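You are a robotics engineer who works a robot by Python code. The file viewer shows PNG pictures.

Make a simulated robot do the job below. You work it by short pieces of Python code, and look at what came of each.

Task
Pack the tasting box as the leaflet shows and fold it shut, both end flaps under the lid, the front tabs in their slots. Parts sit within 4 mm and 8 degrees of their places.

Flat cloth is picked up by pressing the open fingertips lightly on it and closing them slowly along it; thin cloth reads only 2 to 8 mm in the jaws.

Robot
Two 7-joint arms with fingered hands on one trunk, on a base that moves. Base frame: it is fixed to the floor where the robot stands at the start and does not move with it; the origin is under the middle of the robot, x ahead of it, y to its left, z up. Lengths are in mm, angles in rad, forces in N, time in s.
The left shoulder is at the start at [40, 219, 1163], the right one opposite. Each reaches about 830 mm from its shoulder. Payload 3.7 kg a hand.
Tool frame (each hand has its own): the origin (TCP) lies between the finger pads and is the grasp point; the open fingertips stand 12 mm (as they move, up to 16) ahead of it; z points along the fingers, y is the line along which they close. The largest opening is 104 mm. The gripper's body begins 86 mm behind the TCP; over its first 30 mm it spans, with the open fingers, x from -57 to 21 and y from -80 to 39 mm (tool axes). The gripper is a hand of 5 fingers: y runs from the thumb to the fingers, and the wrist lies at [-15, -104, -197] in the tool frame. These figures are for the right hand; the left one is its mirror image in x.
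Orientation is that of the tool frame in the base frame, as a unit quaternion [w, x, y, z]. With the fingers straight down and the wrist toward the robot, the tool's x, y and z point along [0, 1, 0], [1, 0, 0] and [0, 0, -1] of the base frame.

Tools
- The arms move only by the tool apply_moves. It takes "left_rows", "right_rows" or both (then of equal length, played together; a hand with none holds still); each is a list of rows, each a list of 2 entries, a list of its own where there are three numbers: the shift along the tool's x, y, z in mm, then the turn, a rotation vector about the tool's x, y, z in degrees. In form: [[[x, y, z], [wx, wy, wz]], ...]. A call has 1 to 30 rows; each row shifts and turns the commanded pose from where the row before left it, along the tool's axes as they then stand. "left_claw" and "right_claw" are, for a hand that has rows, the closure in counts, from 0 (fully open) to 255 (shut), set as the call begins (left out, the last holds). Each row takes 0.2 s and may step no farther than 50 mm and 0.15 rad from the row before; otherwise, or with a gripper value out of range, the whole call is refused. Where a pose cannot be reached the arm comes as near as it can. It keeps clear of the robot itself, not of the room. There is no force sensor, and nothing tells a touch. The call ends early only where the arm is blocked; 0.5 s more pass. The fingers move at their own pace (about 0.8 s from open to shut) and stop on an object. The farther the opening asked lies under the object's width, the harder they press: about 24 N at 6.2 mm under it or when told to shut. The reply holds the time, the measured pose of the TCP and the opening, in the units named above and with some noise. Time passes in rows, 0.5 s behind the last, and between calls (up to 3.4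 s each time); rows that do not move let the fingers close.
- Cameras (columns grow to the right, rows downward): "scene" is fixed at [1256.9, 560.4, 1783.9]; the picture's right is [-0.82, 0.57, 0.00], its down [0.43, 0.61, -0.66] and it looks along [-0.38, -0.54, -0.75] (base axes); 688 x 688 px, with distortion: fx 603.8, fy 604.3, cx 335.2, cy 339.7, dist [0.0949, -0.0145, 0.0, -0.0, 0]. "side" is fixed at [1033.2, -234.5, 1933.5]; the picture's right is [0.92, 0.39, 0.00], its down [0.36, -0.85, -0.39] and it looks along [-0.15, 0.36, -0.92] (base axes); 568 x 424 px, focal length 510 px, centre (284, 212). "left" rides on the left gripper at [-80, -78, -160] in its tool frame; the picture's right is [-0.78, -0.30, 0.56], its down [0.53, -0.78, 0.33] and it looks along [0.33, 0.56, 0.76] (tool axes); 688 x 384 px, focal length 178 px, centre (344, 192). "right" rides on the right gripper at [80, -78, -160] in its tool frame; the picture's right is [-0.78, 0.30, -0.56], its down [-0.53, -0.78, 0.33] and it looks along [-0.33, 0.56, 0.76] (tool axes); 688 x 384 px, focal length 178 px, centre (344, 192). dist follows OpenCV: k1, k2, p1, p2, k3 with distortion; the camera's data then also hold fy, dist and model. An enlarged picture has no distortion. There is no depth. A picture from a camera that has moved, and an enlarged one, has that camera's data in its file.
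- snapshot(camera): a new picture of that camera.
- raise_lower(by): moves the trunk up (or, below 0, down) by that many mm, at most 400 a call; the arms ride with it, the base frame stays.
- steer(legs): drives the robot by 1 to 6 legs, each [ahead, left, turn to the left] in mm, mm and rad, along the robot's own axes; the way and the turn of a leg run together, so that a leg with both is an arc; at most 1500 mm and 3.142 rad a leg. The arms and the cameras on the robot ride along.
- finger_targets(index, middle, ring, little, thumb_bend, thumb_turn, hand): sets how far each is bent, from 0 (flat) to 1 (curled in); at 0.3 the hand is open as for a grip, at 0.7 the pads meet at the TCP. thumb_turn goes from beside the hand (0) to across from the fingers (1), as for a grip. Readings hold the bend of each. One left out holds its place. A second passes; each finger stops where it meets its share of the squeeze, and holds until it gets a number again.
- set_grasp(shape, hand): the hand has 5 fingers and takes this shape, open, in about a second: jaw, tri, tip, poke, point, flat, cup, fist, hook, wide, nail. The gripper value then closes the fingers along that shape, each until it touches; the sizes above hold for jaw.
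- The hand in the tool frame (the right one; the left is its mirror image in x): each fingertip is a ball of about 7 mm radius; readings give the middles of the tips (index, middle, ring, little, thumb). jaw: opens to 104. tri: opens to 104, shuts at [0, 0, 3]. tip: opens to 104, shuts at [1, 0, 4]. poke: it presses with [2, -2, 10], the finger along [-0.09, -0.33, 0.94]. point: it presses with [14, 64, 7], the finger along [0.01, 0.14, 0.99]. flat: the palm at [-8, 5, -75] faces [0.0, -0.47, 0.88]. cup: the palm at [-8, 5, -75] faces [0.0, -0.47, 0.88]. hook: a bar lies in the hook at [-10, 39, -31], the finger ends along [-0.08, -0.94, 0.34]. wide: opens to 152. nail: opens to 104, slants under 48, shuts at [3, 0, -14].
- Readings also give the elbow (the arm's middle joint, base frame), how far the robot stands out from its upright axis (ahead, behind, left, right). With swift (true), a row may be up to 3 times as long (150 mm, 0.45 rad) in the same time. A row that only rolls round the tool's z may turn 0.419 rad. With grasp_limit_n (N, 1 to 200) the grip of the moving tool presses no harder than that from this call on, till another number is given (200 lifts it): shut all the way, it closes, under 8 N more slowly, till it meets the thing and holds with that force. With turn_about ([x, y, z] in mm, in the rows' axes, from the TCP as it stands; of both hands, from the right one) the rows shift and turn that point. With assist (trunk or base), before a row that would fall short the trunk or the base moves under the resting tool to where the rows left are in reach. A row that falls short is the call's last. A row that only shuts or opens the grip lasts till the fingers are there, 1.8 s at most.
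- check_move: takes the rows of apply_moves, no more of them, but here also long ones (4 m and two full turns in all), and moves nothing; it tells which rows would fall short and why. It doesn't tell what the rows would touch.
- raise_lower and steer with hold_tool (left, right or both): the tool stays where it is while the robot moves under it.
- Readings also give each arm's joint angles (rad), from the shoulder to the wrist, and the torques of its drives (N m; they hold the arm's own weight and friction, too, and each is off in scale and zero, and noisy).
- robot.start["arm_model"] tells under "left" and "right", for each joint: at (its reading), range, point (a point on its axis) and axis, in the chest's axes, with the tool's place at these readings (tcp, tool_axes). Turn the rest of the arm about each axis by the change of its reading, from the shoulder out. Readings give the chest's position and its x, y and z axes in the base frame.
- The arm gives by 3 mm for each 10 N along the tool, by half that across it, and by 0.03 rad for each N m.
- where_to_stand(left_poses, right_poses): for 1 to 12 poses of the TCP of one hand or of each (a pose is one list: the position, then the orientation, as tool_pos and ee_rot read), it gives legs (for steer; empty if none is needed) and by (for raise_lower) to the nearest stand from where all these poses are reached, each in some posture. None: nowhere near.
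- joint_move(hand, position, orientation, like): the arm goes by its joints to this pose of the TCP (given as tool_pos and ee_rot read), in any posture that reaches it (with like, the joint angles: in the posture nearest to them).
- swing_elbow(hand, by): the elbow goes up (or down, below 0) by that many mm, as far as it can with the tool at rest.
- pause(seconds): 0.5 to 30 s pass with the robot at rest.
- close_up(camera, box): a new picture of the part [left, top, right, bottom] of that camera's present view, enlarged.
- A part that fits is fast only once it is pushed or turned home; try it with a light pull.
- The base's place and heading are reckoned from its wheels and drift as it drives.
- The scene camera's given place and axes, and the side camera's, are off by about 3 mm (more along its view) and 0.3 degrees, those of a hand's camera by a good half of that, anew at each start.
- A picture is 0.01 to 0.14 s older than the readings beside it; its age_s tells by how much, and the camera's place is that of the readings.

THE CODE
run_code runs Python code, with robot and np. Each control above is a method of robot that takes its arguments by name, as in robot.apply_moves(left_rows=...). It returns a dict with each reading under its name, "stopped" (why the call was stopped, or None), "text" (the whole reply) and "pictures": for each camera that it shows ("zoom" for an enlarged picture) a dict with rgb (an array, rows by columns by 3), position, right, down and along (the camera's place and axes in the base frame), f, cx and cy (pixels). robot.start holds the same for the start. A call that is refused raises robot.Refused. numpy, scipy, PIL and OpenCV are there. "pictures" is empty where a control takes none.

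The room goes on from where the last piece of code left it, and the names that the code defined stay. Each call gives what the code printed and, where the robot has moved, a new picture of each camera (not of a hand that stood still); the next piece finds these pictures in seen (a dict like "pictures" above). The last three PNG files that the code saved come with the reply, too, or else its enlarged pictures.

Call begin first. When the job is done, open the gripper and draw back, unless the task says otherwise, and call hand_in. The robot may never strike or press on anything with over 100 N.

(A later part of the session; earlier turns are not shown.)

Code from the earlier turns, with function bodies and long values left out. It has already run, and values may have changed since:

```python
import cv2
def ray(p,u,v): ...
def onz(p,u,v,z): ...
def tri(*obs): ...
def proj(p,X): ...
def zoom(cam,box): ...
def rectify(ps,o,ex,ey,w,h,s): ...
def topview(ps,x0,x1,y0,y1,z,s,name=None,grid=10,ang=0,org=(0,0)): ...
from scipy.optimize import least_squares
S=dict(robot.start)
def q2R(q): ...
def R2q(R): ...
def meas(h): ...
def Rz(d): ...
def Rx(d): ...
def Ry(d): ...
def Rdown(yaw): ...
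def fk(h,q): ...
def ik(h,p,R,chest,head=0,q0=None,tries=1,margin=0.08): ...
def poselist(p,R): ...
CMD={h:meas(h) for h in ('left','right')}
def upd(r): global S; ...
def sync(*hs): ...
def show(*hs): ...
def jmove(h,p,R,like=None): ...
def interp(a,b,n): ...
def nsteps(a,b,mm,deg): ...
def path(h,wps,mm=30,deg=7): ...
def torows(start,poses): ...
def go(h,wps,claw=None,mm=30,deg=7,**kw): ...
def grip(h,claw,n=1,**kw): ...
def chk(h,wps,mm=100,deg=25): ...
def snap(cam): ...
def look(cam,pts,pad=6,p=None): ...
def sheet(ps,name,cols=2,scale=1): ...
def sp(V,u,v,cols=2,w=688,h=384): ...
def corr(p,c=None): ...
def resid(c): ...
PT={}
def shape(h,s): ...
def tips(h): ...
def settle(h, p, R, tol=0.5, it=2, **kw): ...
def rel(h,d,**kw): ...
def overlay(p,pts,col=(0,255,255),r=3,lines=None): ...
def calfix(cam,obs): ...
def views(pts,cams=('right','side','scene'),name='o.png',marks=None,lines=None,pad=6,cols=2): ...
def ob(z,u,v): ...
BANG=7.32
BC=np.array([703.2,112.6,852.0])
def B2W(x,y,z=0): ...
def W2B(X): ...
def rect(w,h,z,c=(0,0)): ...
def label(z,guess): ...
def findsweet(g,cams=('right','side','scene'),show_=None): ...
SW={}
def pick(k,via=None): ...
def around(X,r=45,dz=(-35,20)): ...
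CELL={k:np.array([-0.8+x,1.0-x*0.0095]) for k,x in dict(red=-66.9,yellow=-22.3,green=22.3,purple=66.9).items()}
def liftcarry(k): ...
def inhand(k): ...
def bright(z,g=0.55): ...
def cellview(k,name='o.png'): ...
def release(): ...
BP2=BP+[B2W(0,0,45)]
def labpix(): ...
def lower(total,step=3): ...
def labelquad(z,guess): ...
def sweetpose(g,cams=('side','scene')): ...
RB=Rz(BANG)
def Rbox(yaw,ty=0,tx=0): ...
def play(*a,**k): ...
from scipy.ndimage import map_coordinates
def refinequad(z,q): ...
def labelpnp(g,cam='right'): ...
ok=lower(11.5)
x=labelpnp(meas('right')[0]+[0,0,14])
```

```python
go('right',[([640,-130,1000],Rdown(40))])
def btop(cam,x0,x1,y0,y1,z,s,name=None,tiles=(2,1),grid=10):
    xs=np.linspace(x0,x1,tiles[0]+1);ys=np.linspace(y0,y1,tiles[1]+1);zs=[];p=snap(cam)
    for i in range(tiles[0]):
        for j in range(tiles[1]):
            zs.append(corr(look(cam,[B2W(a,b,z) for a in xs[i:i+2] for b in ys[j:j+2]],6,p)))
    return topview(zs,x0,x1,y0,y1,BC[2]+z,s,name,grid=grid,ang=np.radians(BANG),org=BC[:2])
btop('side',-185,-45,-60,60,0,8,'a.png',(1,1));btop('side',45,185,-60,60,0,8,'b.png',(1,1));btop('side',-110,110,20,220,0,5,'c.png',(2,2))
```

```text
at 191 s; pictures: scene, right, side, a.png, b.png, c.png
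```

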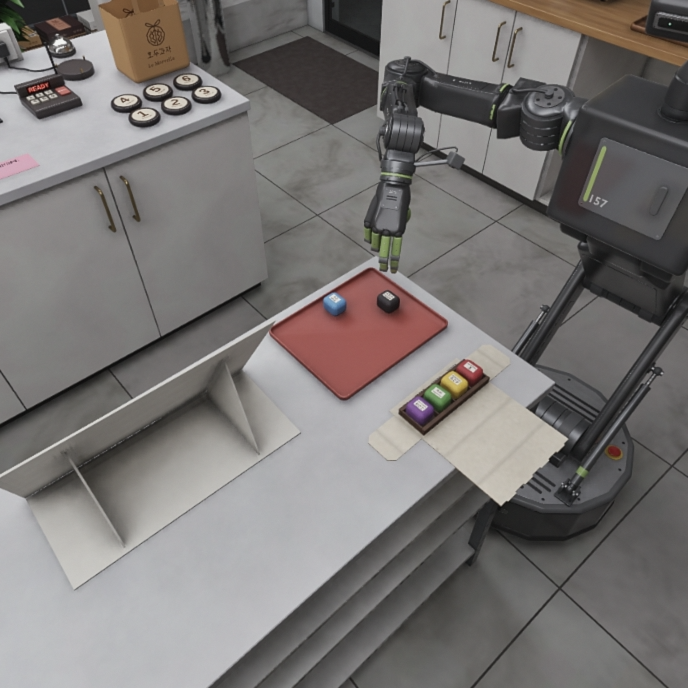

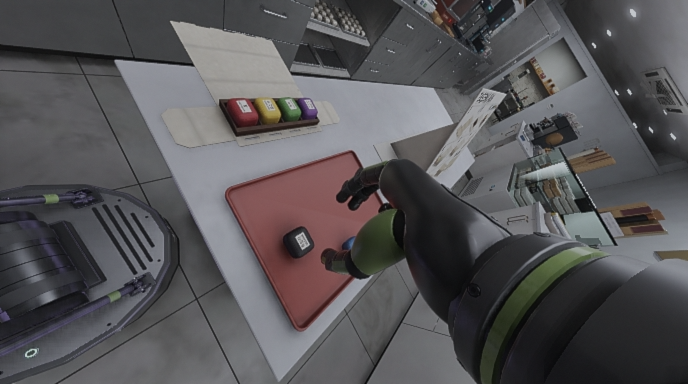

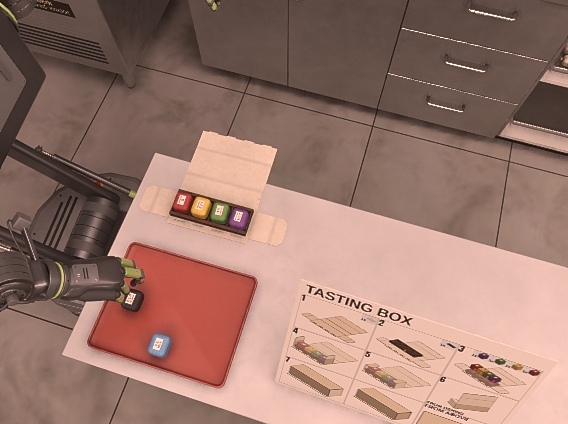

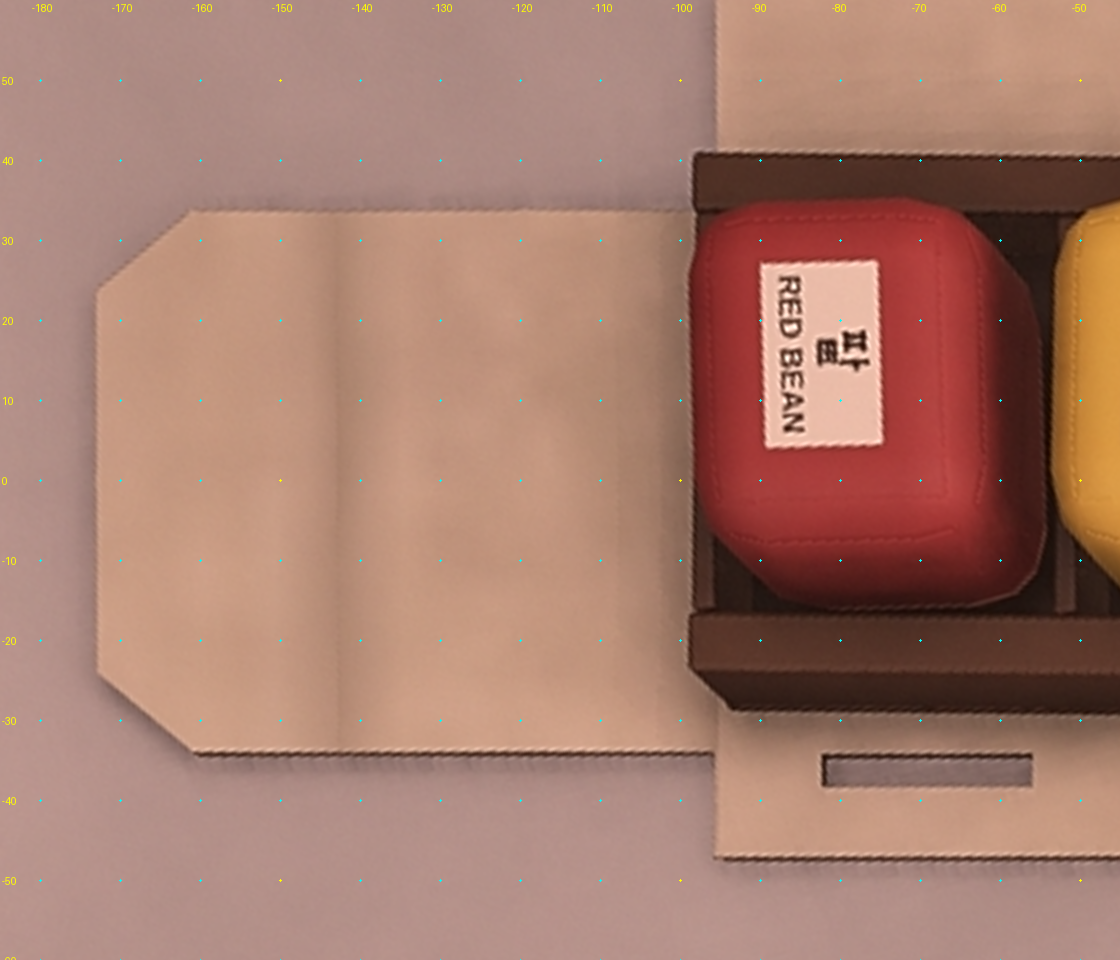

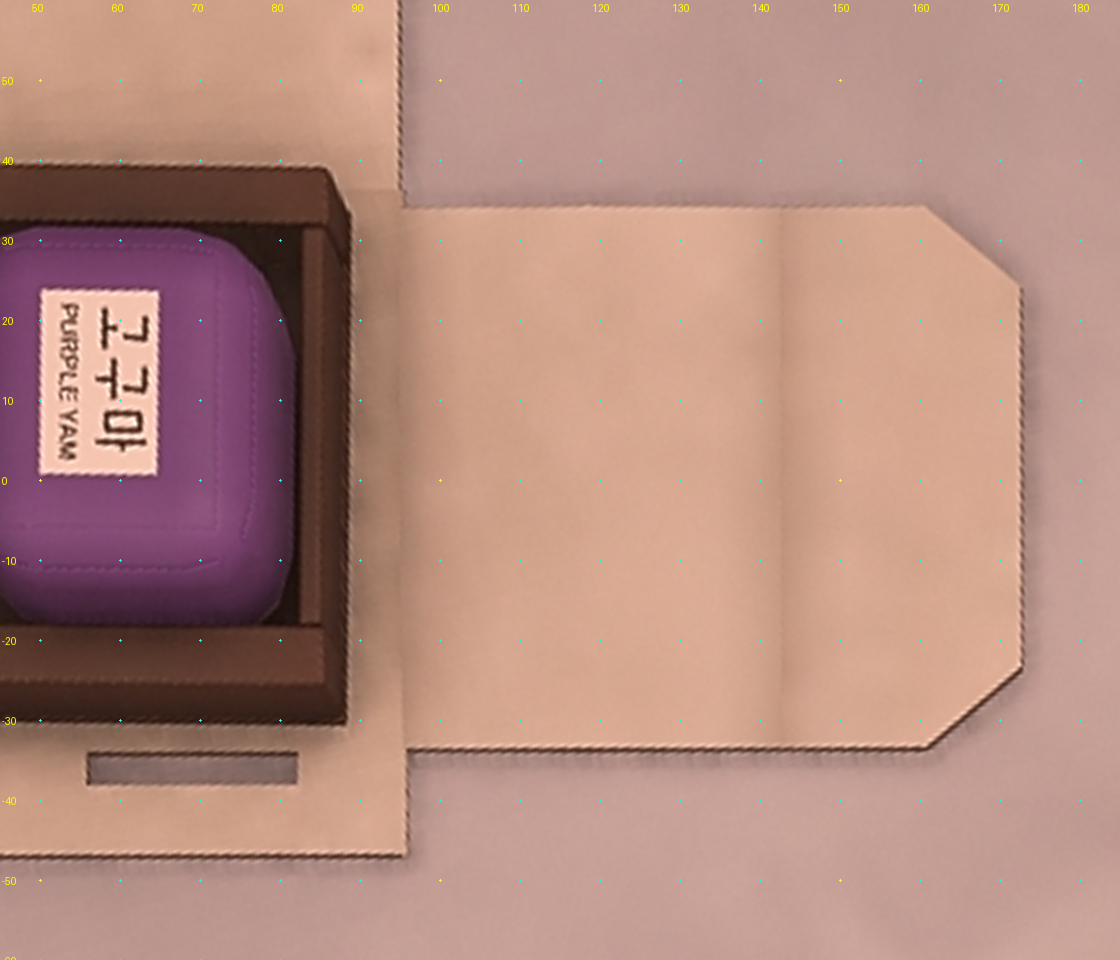

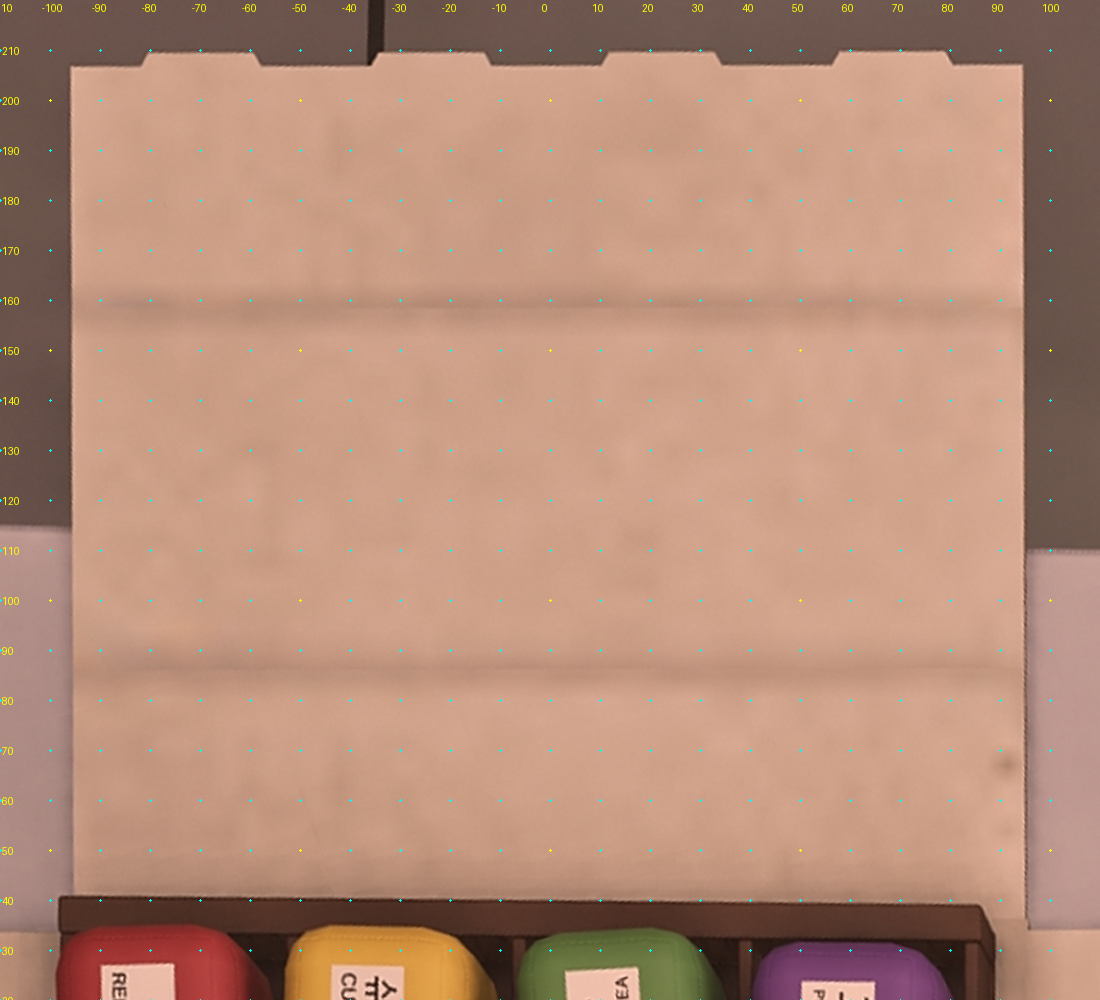

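```python
go('right',[(B2W(-2.4,1.7,80),Rbox(89.5)),(B2W(-2.4,1.7,40),None,15),(B2W(-2.4,1.7,14),None,7)],claw=76);show('right')
V=views(BP2,cams=('right','scene'),marks=tips('right')[[0,1,4]],lines=[rect(182,63,15.5)])
print([W2B(t) for t in tips('right')])
```

```text
right [701.9 113.6 865.9] err [ 1.3 -0.4 -0.1] [ 0.1  0.  -0.1] w 73.7 q [1.189, 0.508, -1.269, 1.391, 1.663, -1.122, -0.78] el [551.0, -227.4, 1055.5]
[array([-9.44, 44.45,  9.59]), array([ 8.36, 44.38,  9.29]), array([23.97, -5.7 , 69.09]), array([34.85, -7.21, 75.79]), array([ -1.59, -43.53,  10.51])]
at 195 s; pictures: scene, right, side, o.png
```

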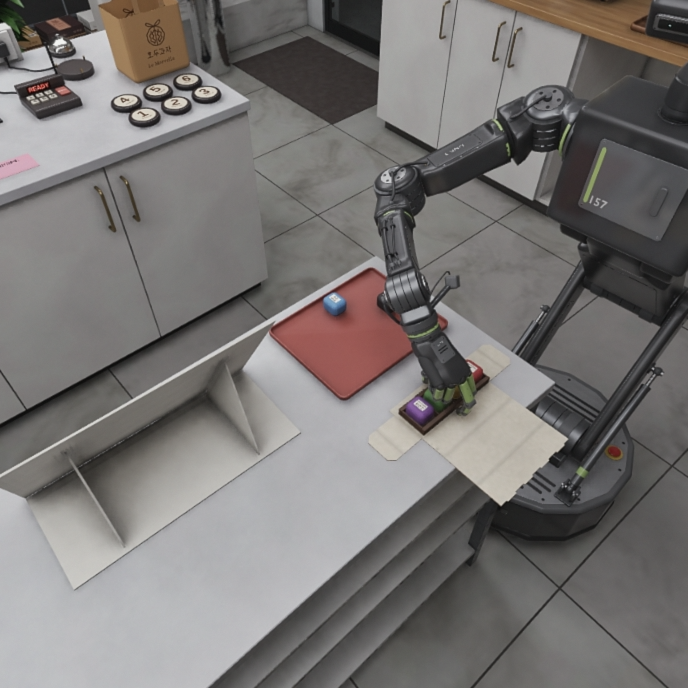

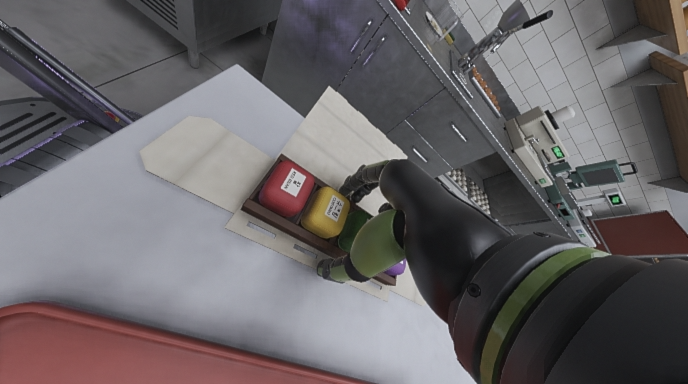

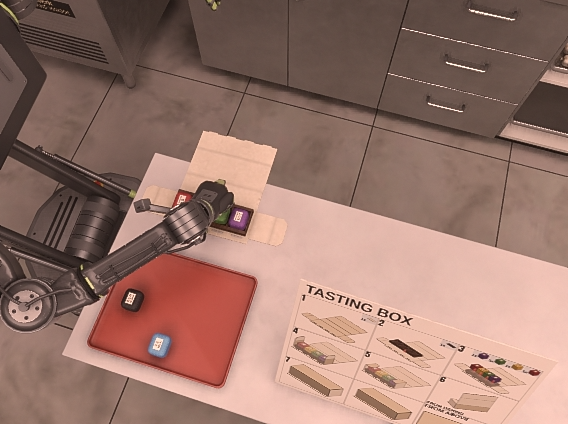

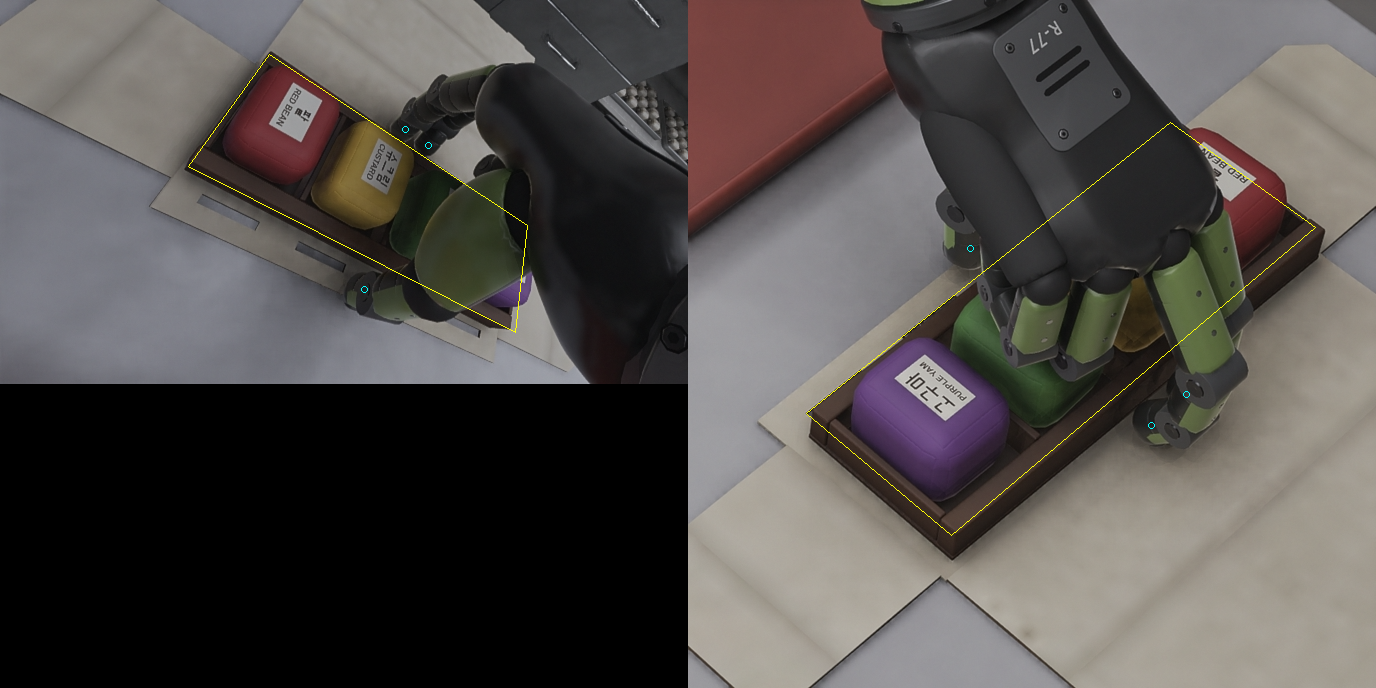

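```python
def labxy(k,cam='scene',g=None):
    g=B2W(*CELL[k],36.7) if g is None else g
    z=look(cam,around(g,22,(-5,5)),2);pc,q=labelquad(z,g);q=refinequad(z,q)
    W=np.array([W2B(onz(pc,a,b,BC[2]+36.7)) for a,b in q]);ey=(W[2]+W[3]-W[0]-W[1])/2
    return np.r_[W.mean(0)[:2],np.degrees(np.arctan2(-ey[0],ey[1]))]
print(labxy('purple'),labxy('red','side'))
grip('right',255,4,grasp_limit_n=10);print(S['right_gripper_width'])
print(labxy('purple'),labxy('red','side'))
rel('right',[0,0,3.5],mm=2)
print(labxy('purple'),labxy('red','side'))
```

```text
code43:23: RuntimeWarning: invalid value encountered in divide
  P_.append(c+nn*(w@s)/w.sum())
code43:25: RuntimeWarning: invalid value encountered in divide
  o=[np.cross(L[i-1],L[i]) for i in range(4)];return np.array([p[:2]/p[2] for p in o])
[65.62 -1.72 -0.55] [nan nan nan]
59.9
[65.59 -2.79 -0.65] [-69.77   3.57   1.62]
[63.53 -4.43 -0.56] [-70.7    3.78   1.58]
at 198 s; pictures: scene, right, side, 530_zoom.png, 533_zoom.png, 535_zoom.png
```

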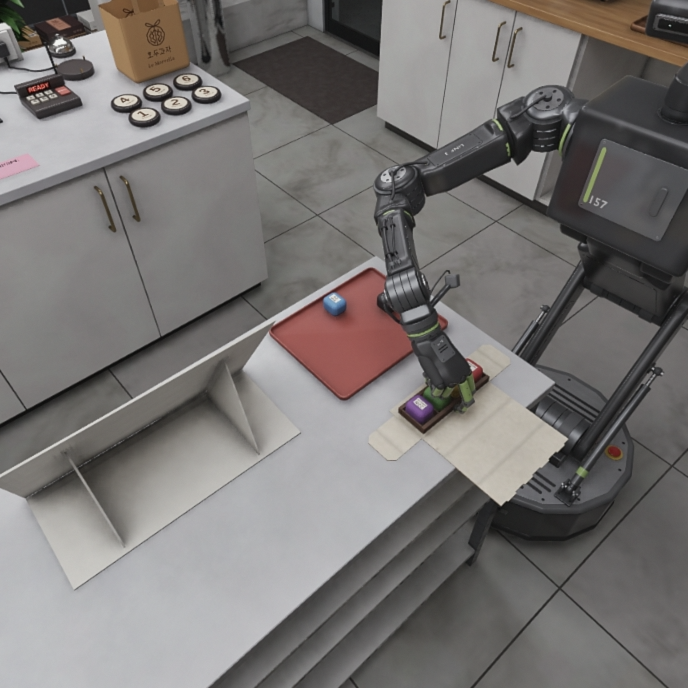

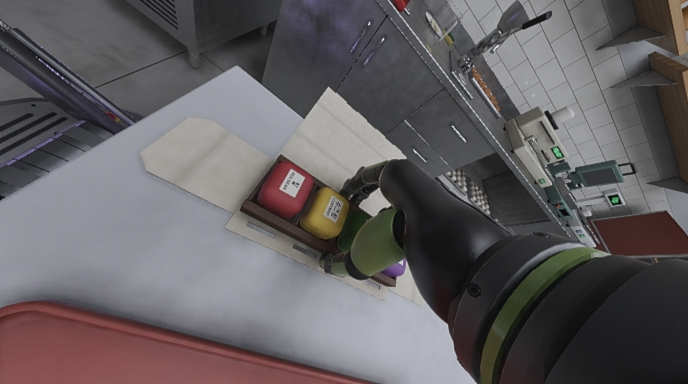

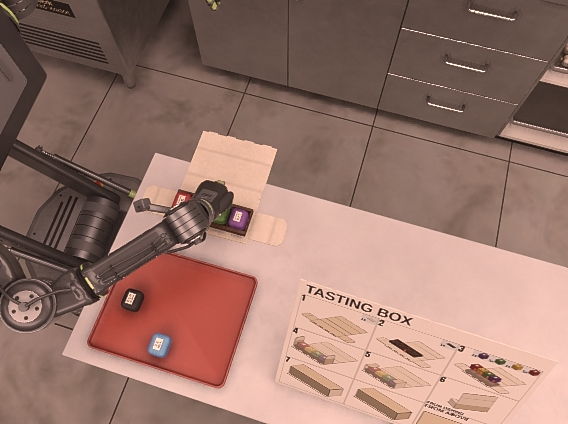

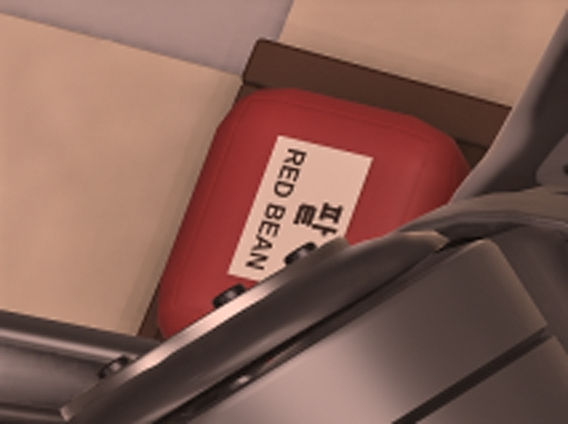

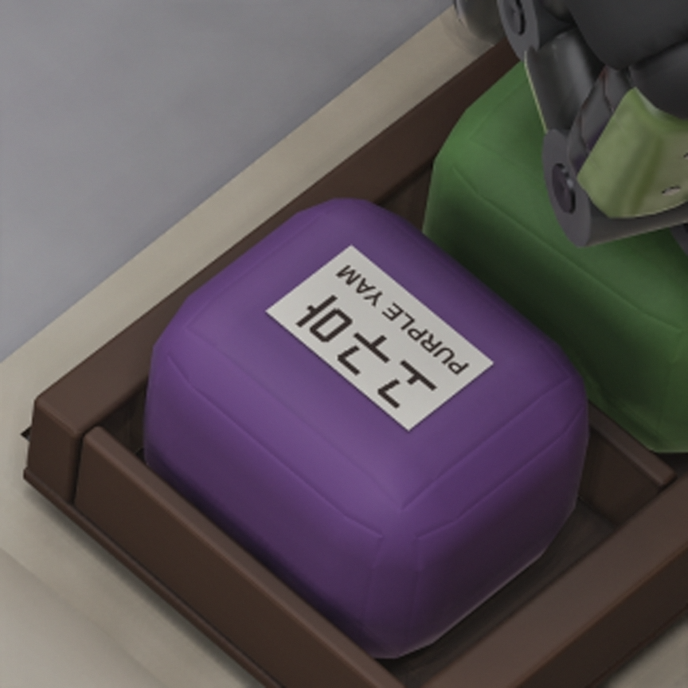

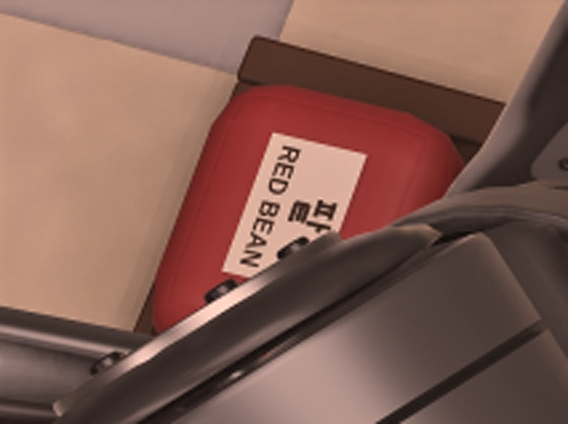

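```python
go('right',[(CMD['right'][0]+RB@[2.6,-0.5,0],Rbox(90.1))])
rel('right',[0,0,-3.5],mm=2)
print(labxy('purple'))
grip('right',76,3)
rel('right',[0,0,40],mm=10);go('right',[([640,-130,1000],Rdown(40))])
for k in CELL: sweetpose(B2W(*CELL[k],37))
btop('side',-120,120,-60,60,0,6,'a.png',(2,1))
```

```text
[68.18 -3.21 -0.11]
centre [-67.1   -0.56  36.57] size 13.7 21.8 tilt x -0.5 tilt y 0.0 yaw 2.1
centre [-23.05  -0.57  36.66] size 13.5 21.8 tilt x -1.3 tilt y 0.5 yaw -0.9
centre [23.1  -1.01 36.78] size 13.7 21.8 tilt x -0.4 tilt y 0.1 yaw 4.2
centre [68.07 -3.18 36.86] size 13.9 21.8 tilt x 0.3 tilt y 0.2 yaw -0.1
at 205 s; pictures: scene, right, side, a.png
```

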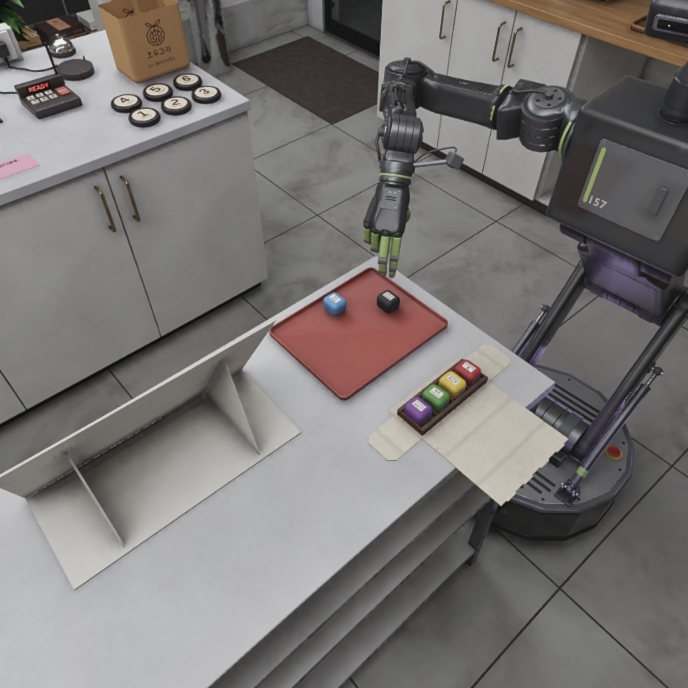

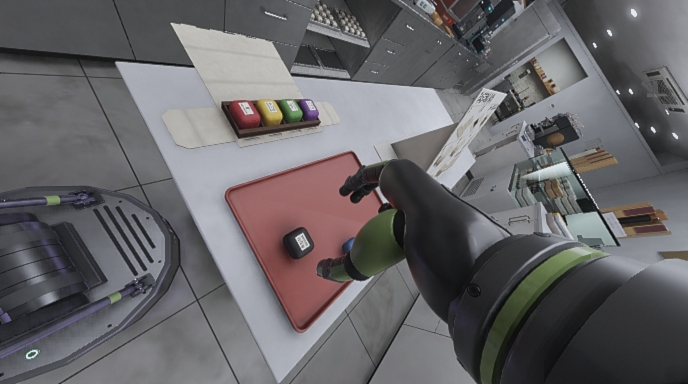

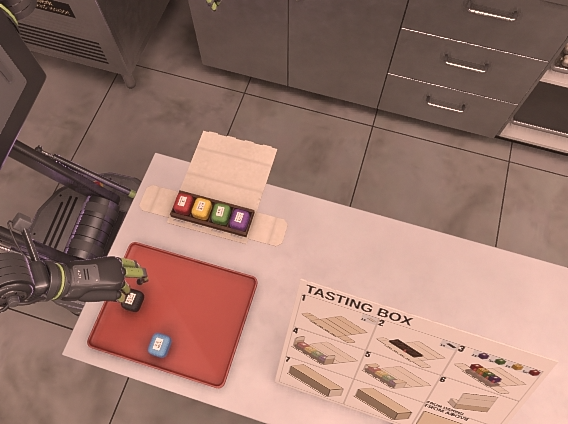

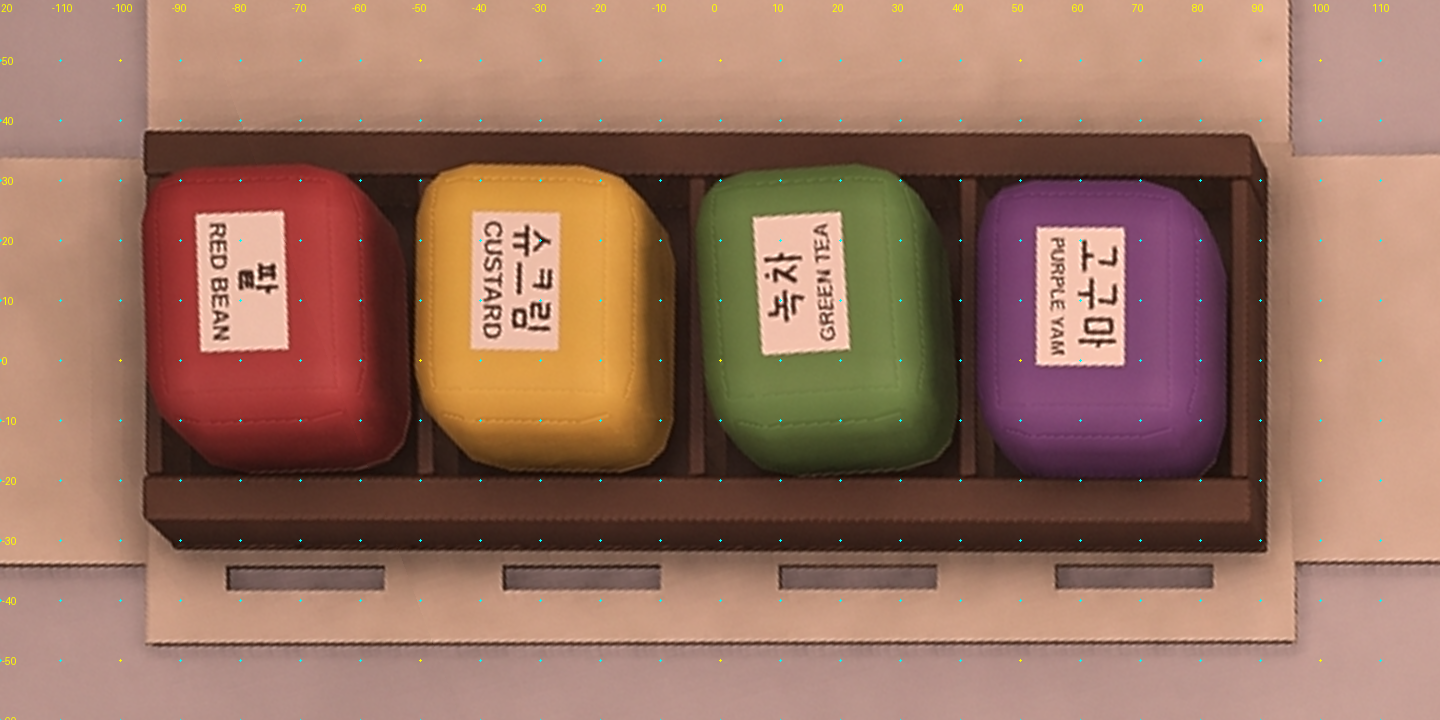

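```python
go('right',[(B2W(67,-2,75),Rbox(90)),(B2W(67,-2,45),None,15),(B2W(67,-2,30),None,6)],claw=120)
grip('right',255,4,grasp_limit_n=4);print(S['right_gripper_width'])
x=labelpnp(meas('right')[0]+[0,0,7])
rel('right',RB@[-0.6,2.8,0.8],mm=1.5);rel('right',[0,0,-0.8])
x=labelpnp(meas('right')[0]+[0,0,7])
grip('right',120,3);rel('right',[0,0,30],mm=10)
go('right',[(B2W(22.5,0,60),Rbox(91)),(B2W(22.5,0,30),None,7)])
grip('right',255,4,grasp_limit_n=4);print(S['right_gripper_width'])
x=labelpnp(meas('right')[0]+[0,0,7])
if x[5]>1.5:
    go('right',[(CMD['right'][0],Rbox(91-x[5]))]);x=labelpnp(meas('right')[0]+[0,0,7])
grip('right',120,3);rel('right',[0,0,30],mm=10);go('right',[([640,-130,1000],Rdown(40))])
for k in CELL: sweetpose(B2W(*CELL[k],37))
btop('side',-120,120,-60,60,0,6,'a.png',(2,1))
```

```text
39.2
label [67.57 -4.57 36.95] rx ry rz [ 0.03  0.24 -0.56] res 0.01 bottom [67.42 -4.55]
label [66.51 -1.01 36.56] rx ry rz [-0.15  0.21 -0.77] res 0.03 bottom [66.39 -1.1 ]
38.5
label [22.29 -2.11 35.58] rx ry rz [0.4  0.46 3.4 ] res 0.05 bottom [22.   -1.89]
label [22.39 -3.36 37.16] rx ry rz [0.17 0.51 0.29] res 0.03 bottom [22.09 -3.26]
centre [-67.06  -1.03  36.55] size 13.7 21.7 tilt x -0.7 tilt y -0.2 yaw 1.6
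centre [-22.98  -1.55  36.68] size 13.7 21.8 tilt x 0.1 tilt y -0.2 yaw -0.9
centre [22.33 -3.56 36.77] size 13.6 21.8 tilt x -1.5 tilt y 0.5 yaw 0.4
centre [67.46 -2.02 36.82] size 13.8 21.8 tilt x -0.3 tilt y 0.3 yaw -0.4
at 224 s; pictures: scene, right, side, a.png
```

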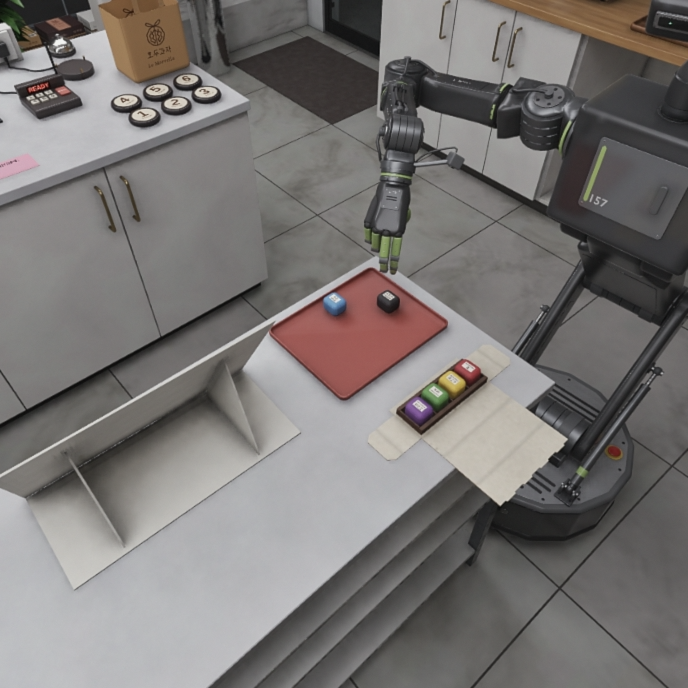

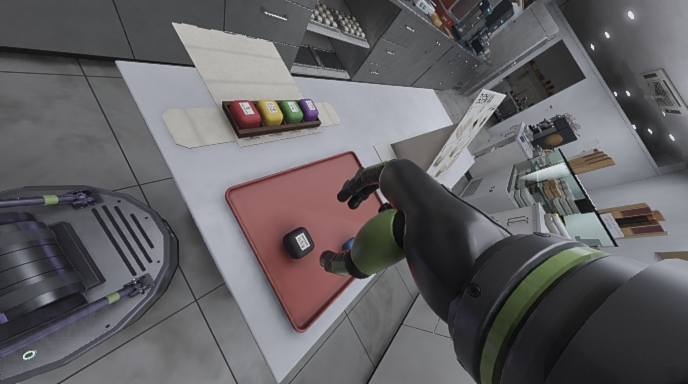

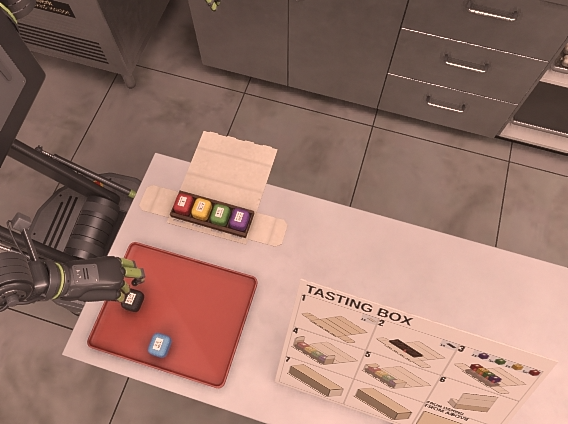

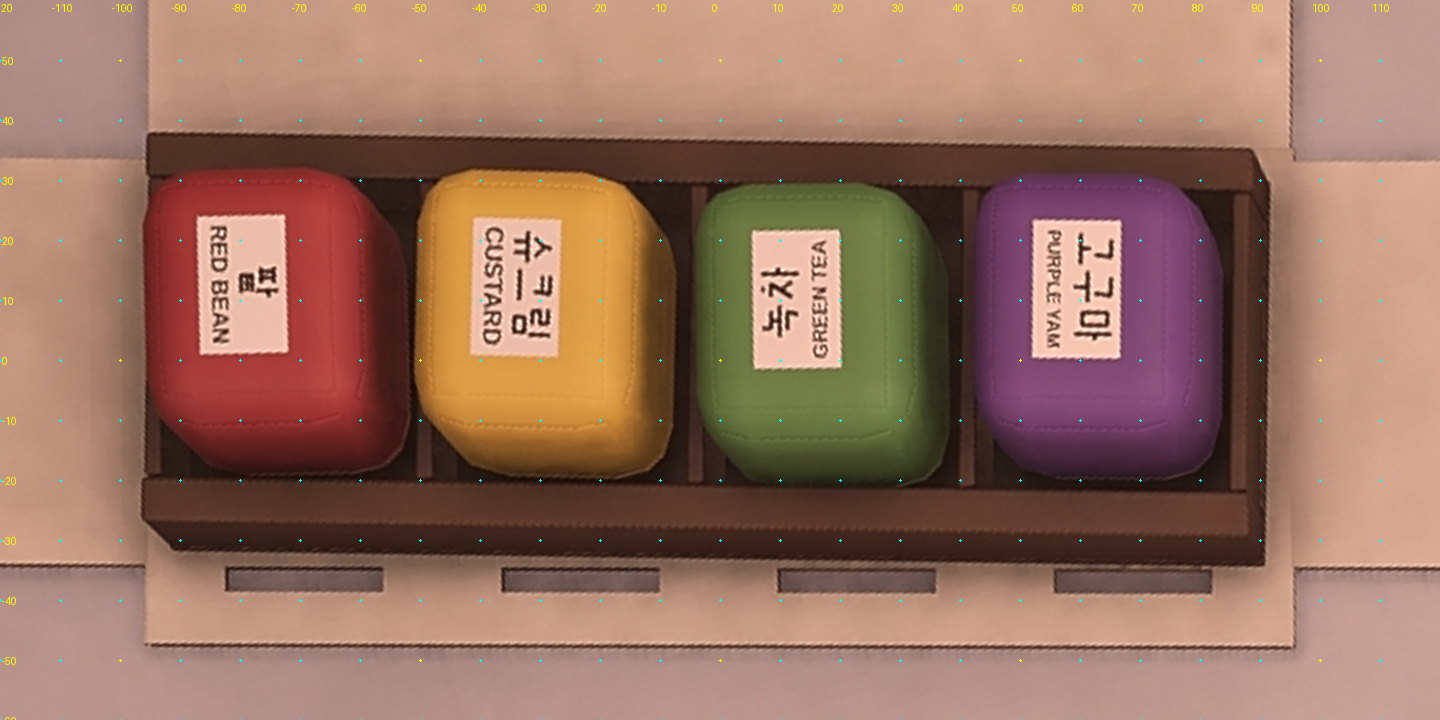

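```python
import io,contextlib
def quiet(f,*a,**k):
    with contextlib.redirect_stdout(io.StringIO()): return f(*a,**k)
go('right',[(B2W(22.5,-2,75),Rbox(89.5)),(B2W(22.5,-2,45),None,15),(B2W(22.5,-2,30),None,6)],claw=120)
rel('right',RB@[0,2,0])
for i in range(8):
    g=quiet(labelpnp,B2W(22.3,-2.5,36.7));y=quiet(labelpnp,B2W(-23,-1.5,36.7));d=g-y;print(i,d[:3],g[5]-y[5])
    if d[1]>-0.9: break
    rel('right',RB@[0,0.8,0])
rel('right',RB@[0,-3,0]);rel('right',[0,0,30],mm=10)
# insert
go('right',[(B2W(0,0.8,60),Rbox(89.3))],claw=76)
go('right',[(B2W(0,0.8,30),None,15),(B2W(0,0.8,14),None,7)])
print(labxy('purple'))
grip('right',255,4,grasp_limit_n=10);print(S['right_gripper_width'],labxy('purple'))
V=views(BP2,cams=('right','scene'),marks=[PT[k] for k in('fn','ff','bn','bf')],lines=[rect(182,63,15.5)])
```

```text
0 [45.17 -2.03 -0.37] 2.1262451046852386
1 [45.09 -1.95 -0.29] 2.165782634768986
2 [45.14 -1.95 -0.34] 2.1850002855418578
3 [45.1  -2.   -0.26] 2.1669068526374025
4 [45.13 -2.02 -0.34] 2.1333529647535334
5 [45.08 -2.07 -0.13] 2.1317876837860803
6 [45.02 -1.22 -0.31] 1.906588141231006
7 [44.93 -1.05 -0.18] 1.8708486279049978
[67.58 -2.12 -0.45]
58.5 [67.48 -6.02  0.21]
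at 238 s; pictures: scene, right, side, o.png
```

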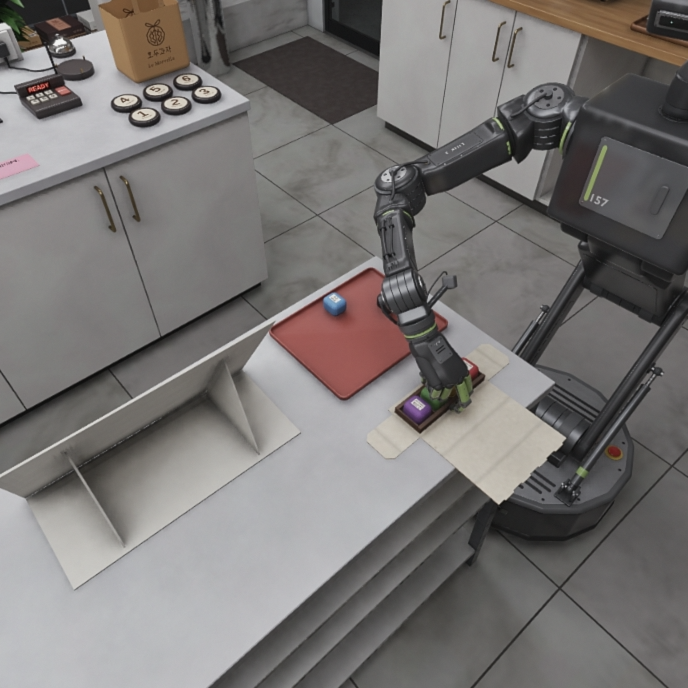

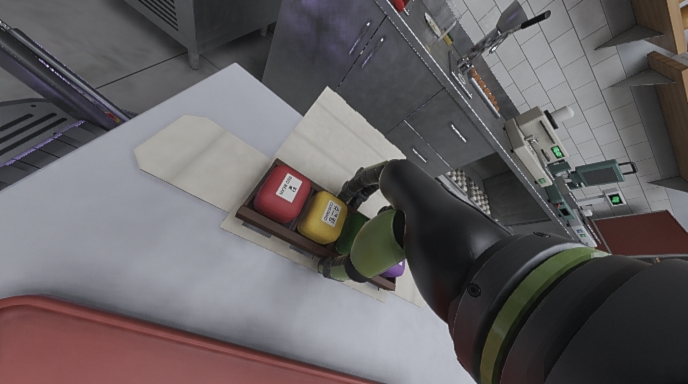

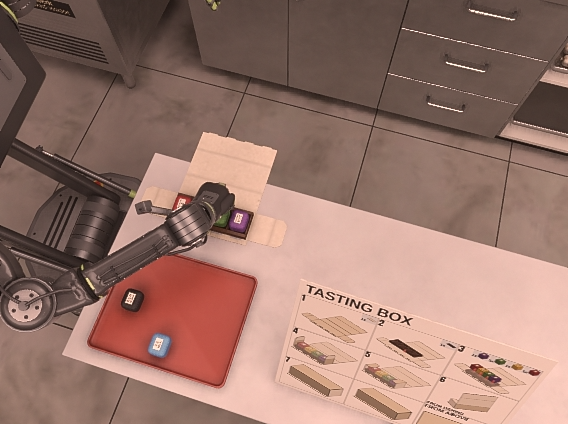

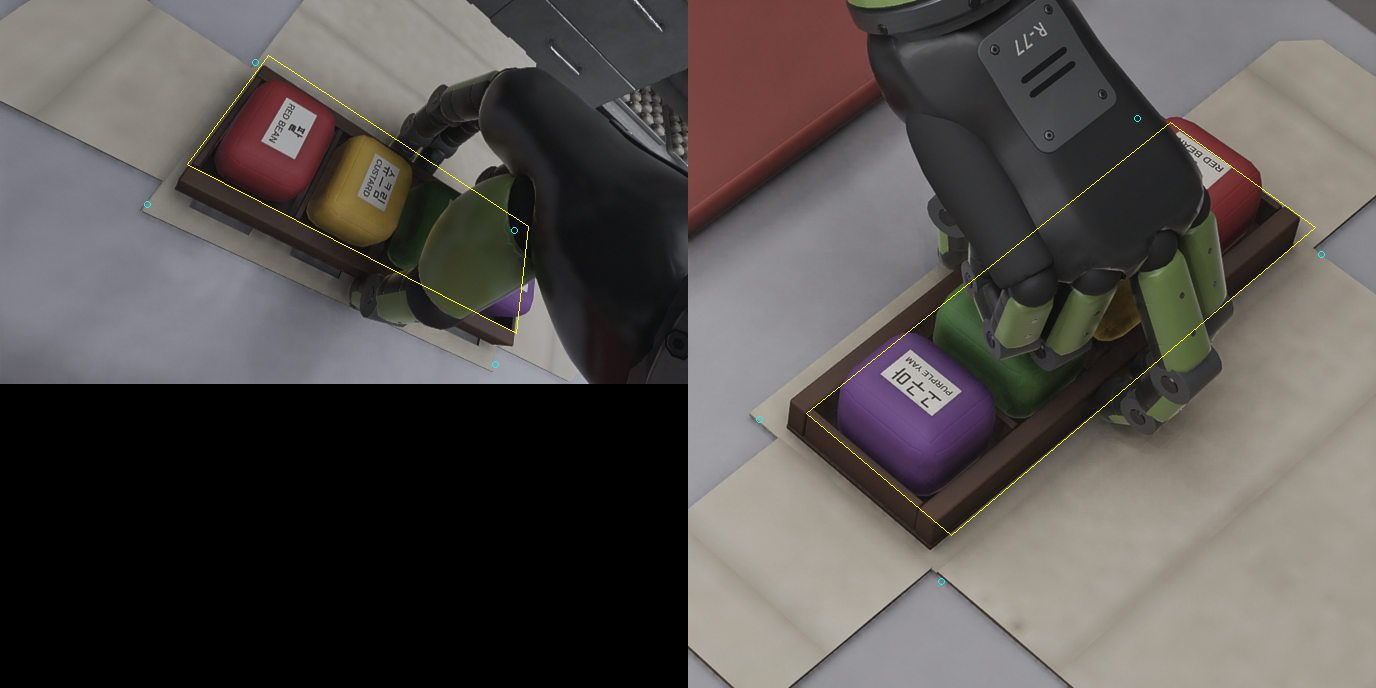

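```python
def projN(p,X):
    q=np.asarray(X,float)-p['position'];d=q@p['along'];return np.stack([p['cx']+p['f']*(q@p['right'])/d,p['cy']+p['f']*(q@p['down'])/d],-1)
def edgefit(model,x0,zs,rng=(6,3,1.5,1.5),step=4,prior=None,thr=6):
    x=np.array(x0,float);pcs=[corr(z) for z in zs];gs=[cv2.GaussianBlur(z['rgb'].astype(np.float32),(0,0),0.8) for z in zs]
    segs0=model(x);ts=[np.linspace(.08,.92,max(3,int(np.linalg.norm(b-a)/step))) for a,b in segs0]
    def samples(x):
        sg=model(x);return np.concatenate([a+(b-a)*t[:,None] for (a,b),t in zip(sg,ts)]),np.concatenate([np.tile((b-a)/np.linalg.norm(b-a),(len(t),1)) for (a,b),t in zip(sg,ts)])
    for r in rng:
        X,D=samples(x);data=[]
        for pc,g in zip(pcs,gs):
            u=projN(pc,X);d=projN(pc,X+D)-u;d/=np.linalg.norm(d,axis=1)[:,None];n=np.stack([d[:,1],-d[:,0]],1)
            sc=pc['f']/np.mean((X-pc['position'])@pc['along']);s=np.arange(-r*sc,r*sc+.01,.5)
            U=u[:,None]+s[None,:,None]*n[:,None];H,W=g.shape[:2]
            ok=(U[...,0].min(1)>2)&(U[...,0].max(1)<W-2)&(U[...,1].min(1)>2)&(U[...,1].max(1)<H-2)
            gr=sum(np.abs(np.gradient(map_coordinates(g[...,c],[U[...,1]-.5,U[...,0]-.5],order=1,mode='nearest'),.5,axis=1)) for c in range(3))
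            k=(gr*np.exp(-.5*(s/(r*sc*.8))**2)).argmax(1);ok&=gr[np.arange(len(k)),k]>thr
            data.append((pc,ok,U[np.arange(len(k)),k],n,sc))
        def f(x):
            X,_=samples(x);o=[(((projN(pc,X)-t)*n).sum(1)/sc)[ok] for pc,ok,t,n,sc in data]
            if prior is not None: o.append((x-np.array(x0))/np.array(prior)*.3)
            return np.concatenate(o)
        sol=least_squares(f,x,loss='cauchy',f_scale=max(.3,r/5));x=sol.x
    return x,round(float((np.abs(sol.fun)<.5).mean()),2)
def T2(x,pts,z=0): return [B2W(*(Rz(x[2])@np.array([p[0],p[1],0.])+[x[0],x[1],z if len(p)<3 else p[2]])) for p in pts]
def poly(ps): return list(zip(ps[:-1],ps[1:]))
OUT=[(-95.3,207),(-95.3,34),(-160.7,34),(-172.7,24),(-172.7,-24),(-160.7,-34),(-95.3,-34),(-95.3,-46.8),(95.3,-46.8),(95.3,-34),(160.7,-34),(172.7,-24),(172.7,24),(160.7,34),(95.3,34),(95.3,207)]
mblank=lambda x: poly(T2(x,OUT))
mins=lambda x: poly(T2(x,[(-91,-31.5),(91,-31.5),(91,31.5),(-91,31.5),(-91,-31.5)],x[3]))
def both(xb=(0,0,0),xi=(0,0,0,15.3),cams=('side','scene'),name='o.png'):
    zb=[look(c,[B2W(a,b) for a,b in OUT if b<100]+[B2W(0,110)],4) for c in cams];zi=[look(c,BP2,4) for c in cams]
    b,e=edgefit(mblank,xb,zb);i,e2=edgefit(mins,xi,zi,rng=(2.5,1.5,1.5),prior=(5,5,3,1))
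    print('blank',b,e,'insert',i,e2,'rel',(Rz(-b[2])@np.r_[i[:2]-b[:2],0])[:2],round(i[2]-b[2],2))
    sheet([overlay(z,[],lines=[list(s) for s in mblank(b)+mins(i)]) for z in zi],name)
    return b,i
b,i=both((0,-3,0),(0,-5.5,0,15.3));print(S['right_fingertips'])
```

```text
blank [-0.04 -3.61 -0.18] 0.88 insert [ 0.49 -6.46 -0.24 16.23] 0.75 rel [ 0.54 -2.84] -0.05
[[8.6, 32.0, 4.2], [-8.1, 32.3, 3.6], [-25.0, -7.3, -62.1], [-35.8, -8.5, -67.4], [-0.3, -42.0, 2.2]]
at 238 s; pictures: o.png
```

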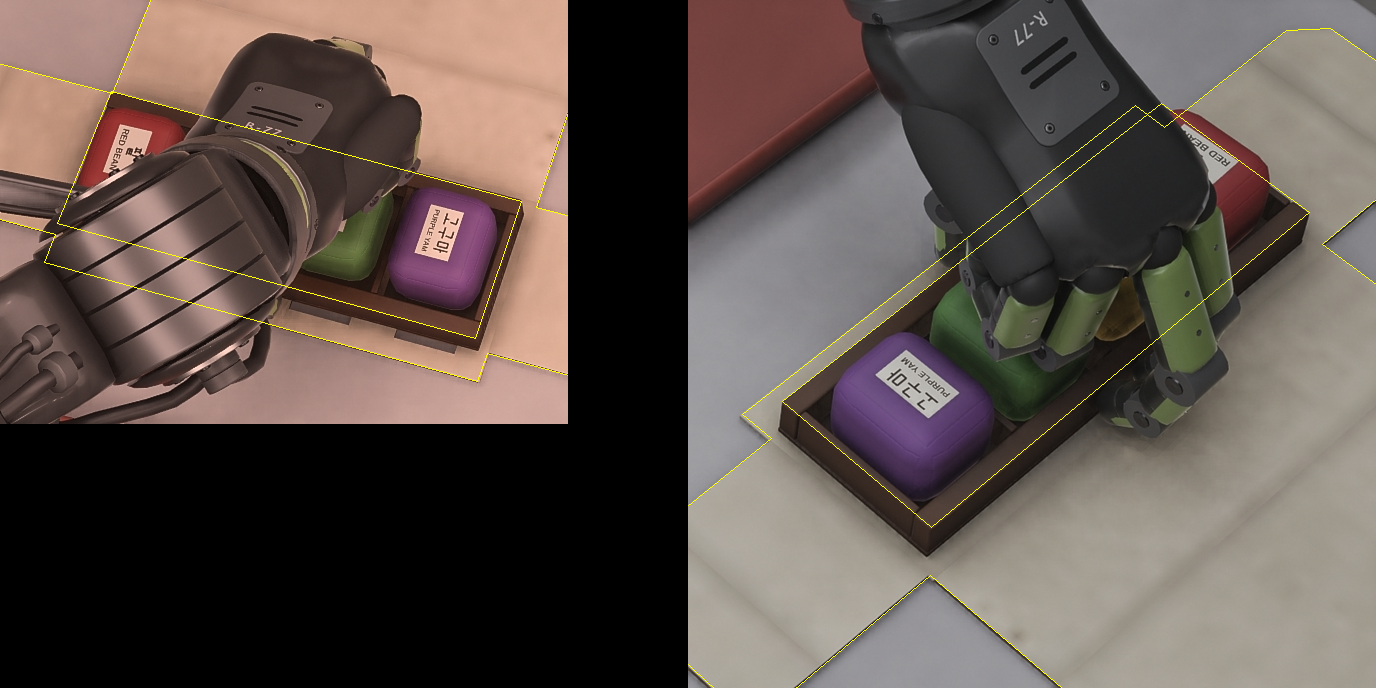

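```python
rel('right',[0,0,4.5],mm=2)
rel('right',RB@[-0.3,2.9,0],mm=1.5)
b,i=both(b,(0,-3.6,-.2,18.5))
rel('right',[0,0,-3.2],mm=2)
b,i=both(b,(0,-3.6,-.2,15.5));print(S['right_fingertips'])
```

```text
blank [-0.04 -3.61 -0.19] 0.9 insert [-0.46 -3.23 -0.16 19.58] 0.73 rel [-0.42  0.38] 0.03
blank [-0.03 -3.63 -0.19] 0.88 insert [-0.32 -2.8  -0.16 16.81] 0.82 rel [-0.29  0.83] 0.03
[[8.6, 32.0, 4.2], [-8.1, 32.3, 3.6], [-25.4, -4.2, -65.4], [-36.8, -6.2, -69.7], [-0.3, -42.0, 2.2]]
at 240 s; pictures: scene, right, side, o.png
```

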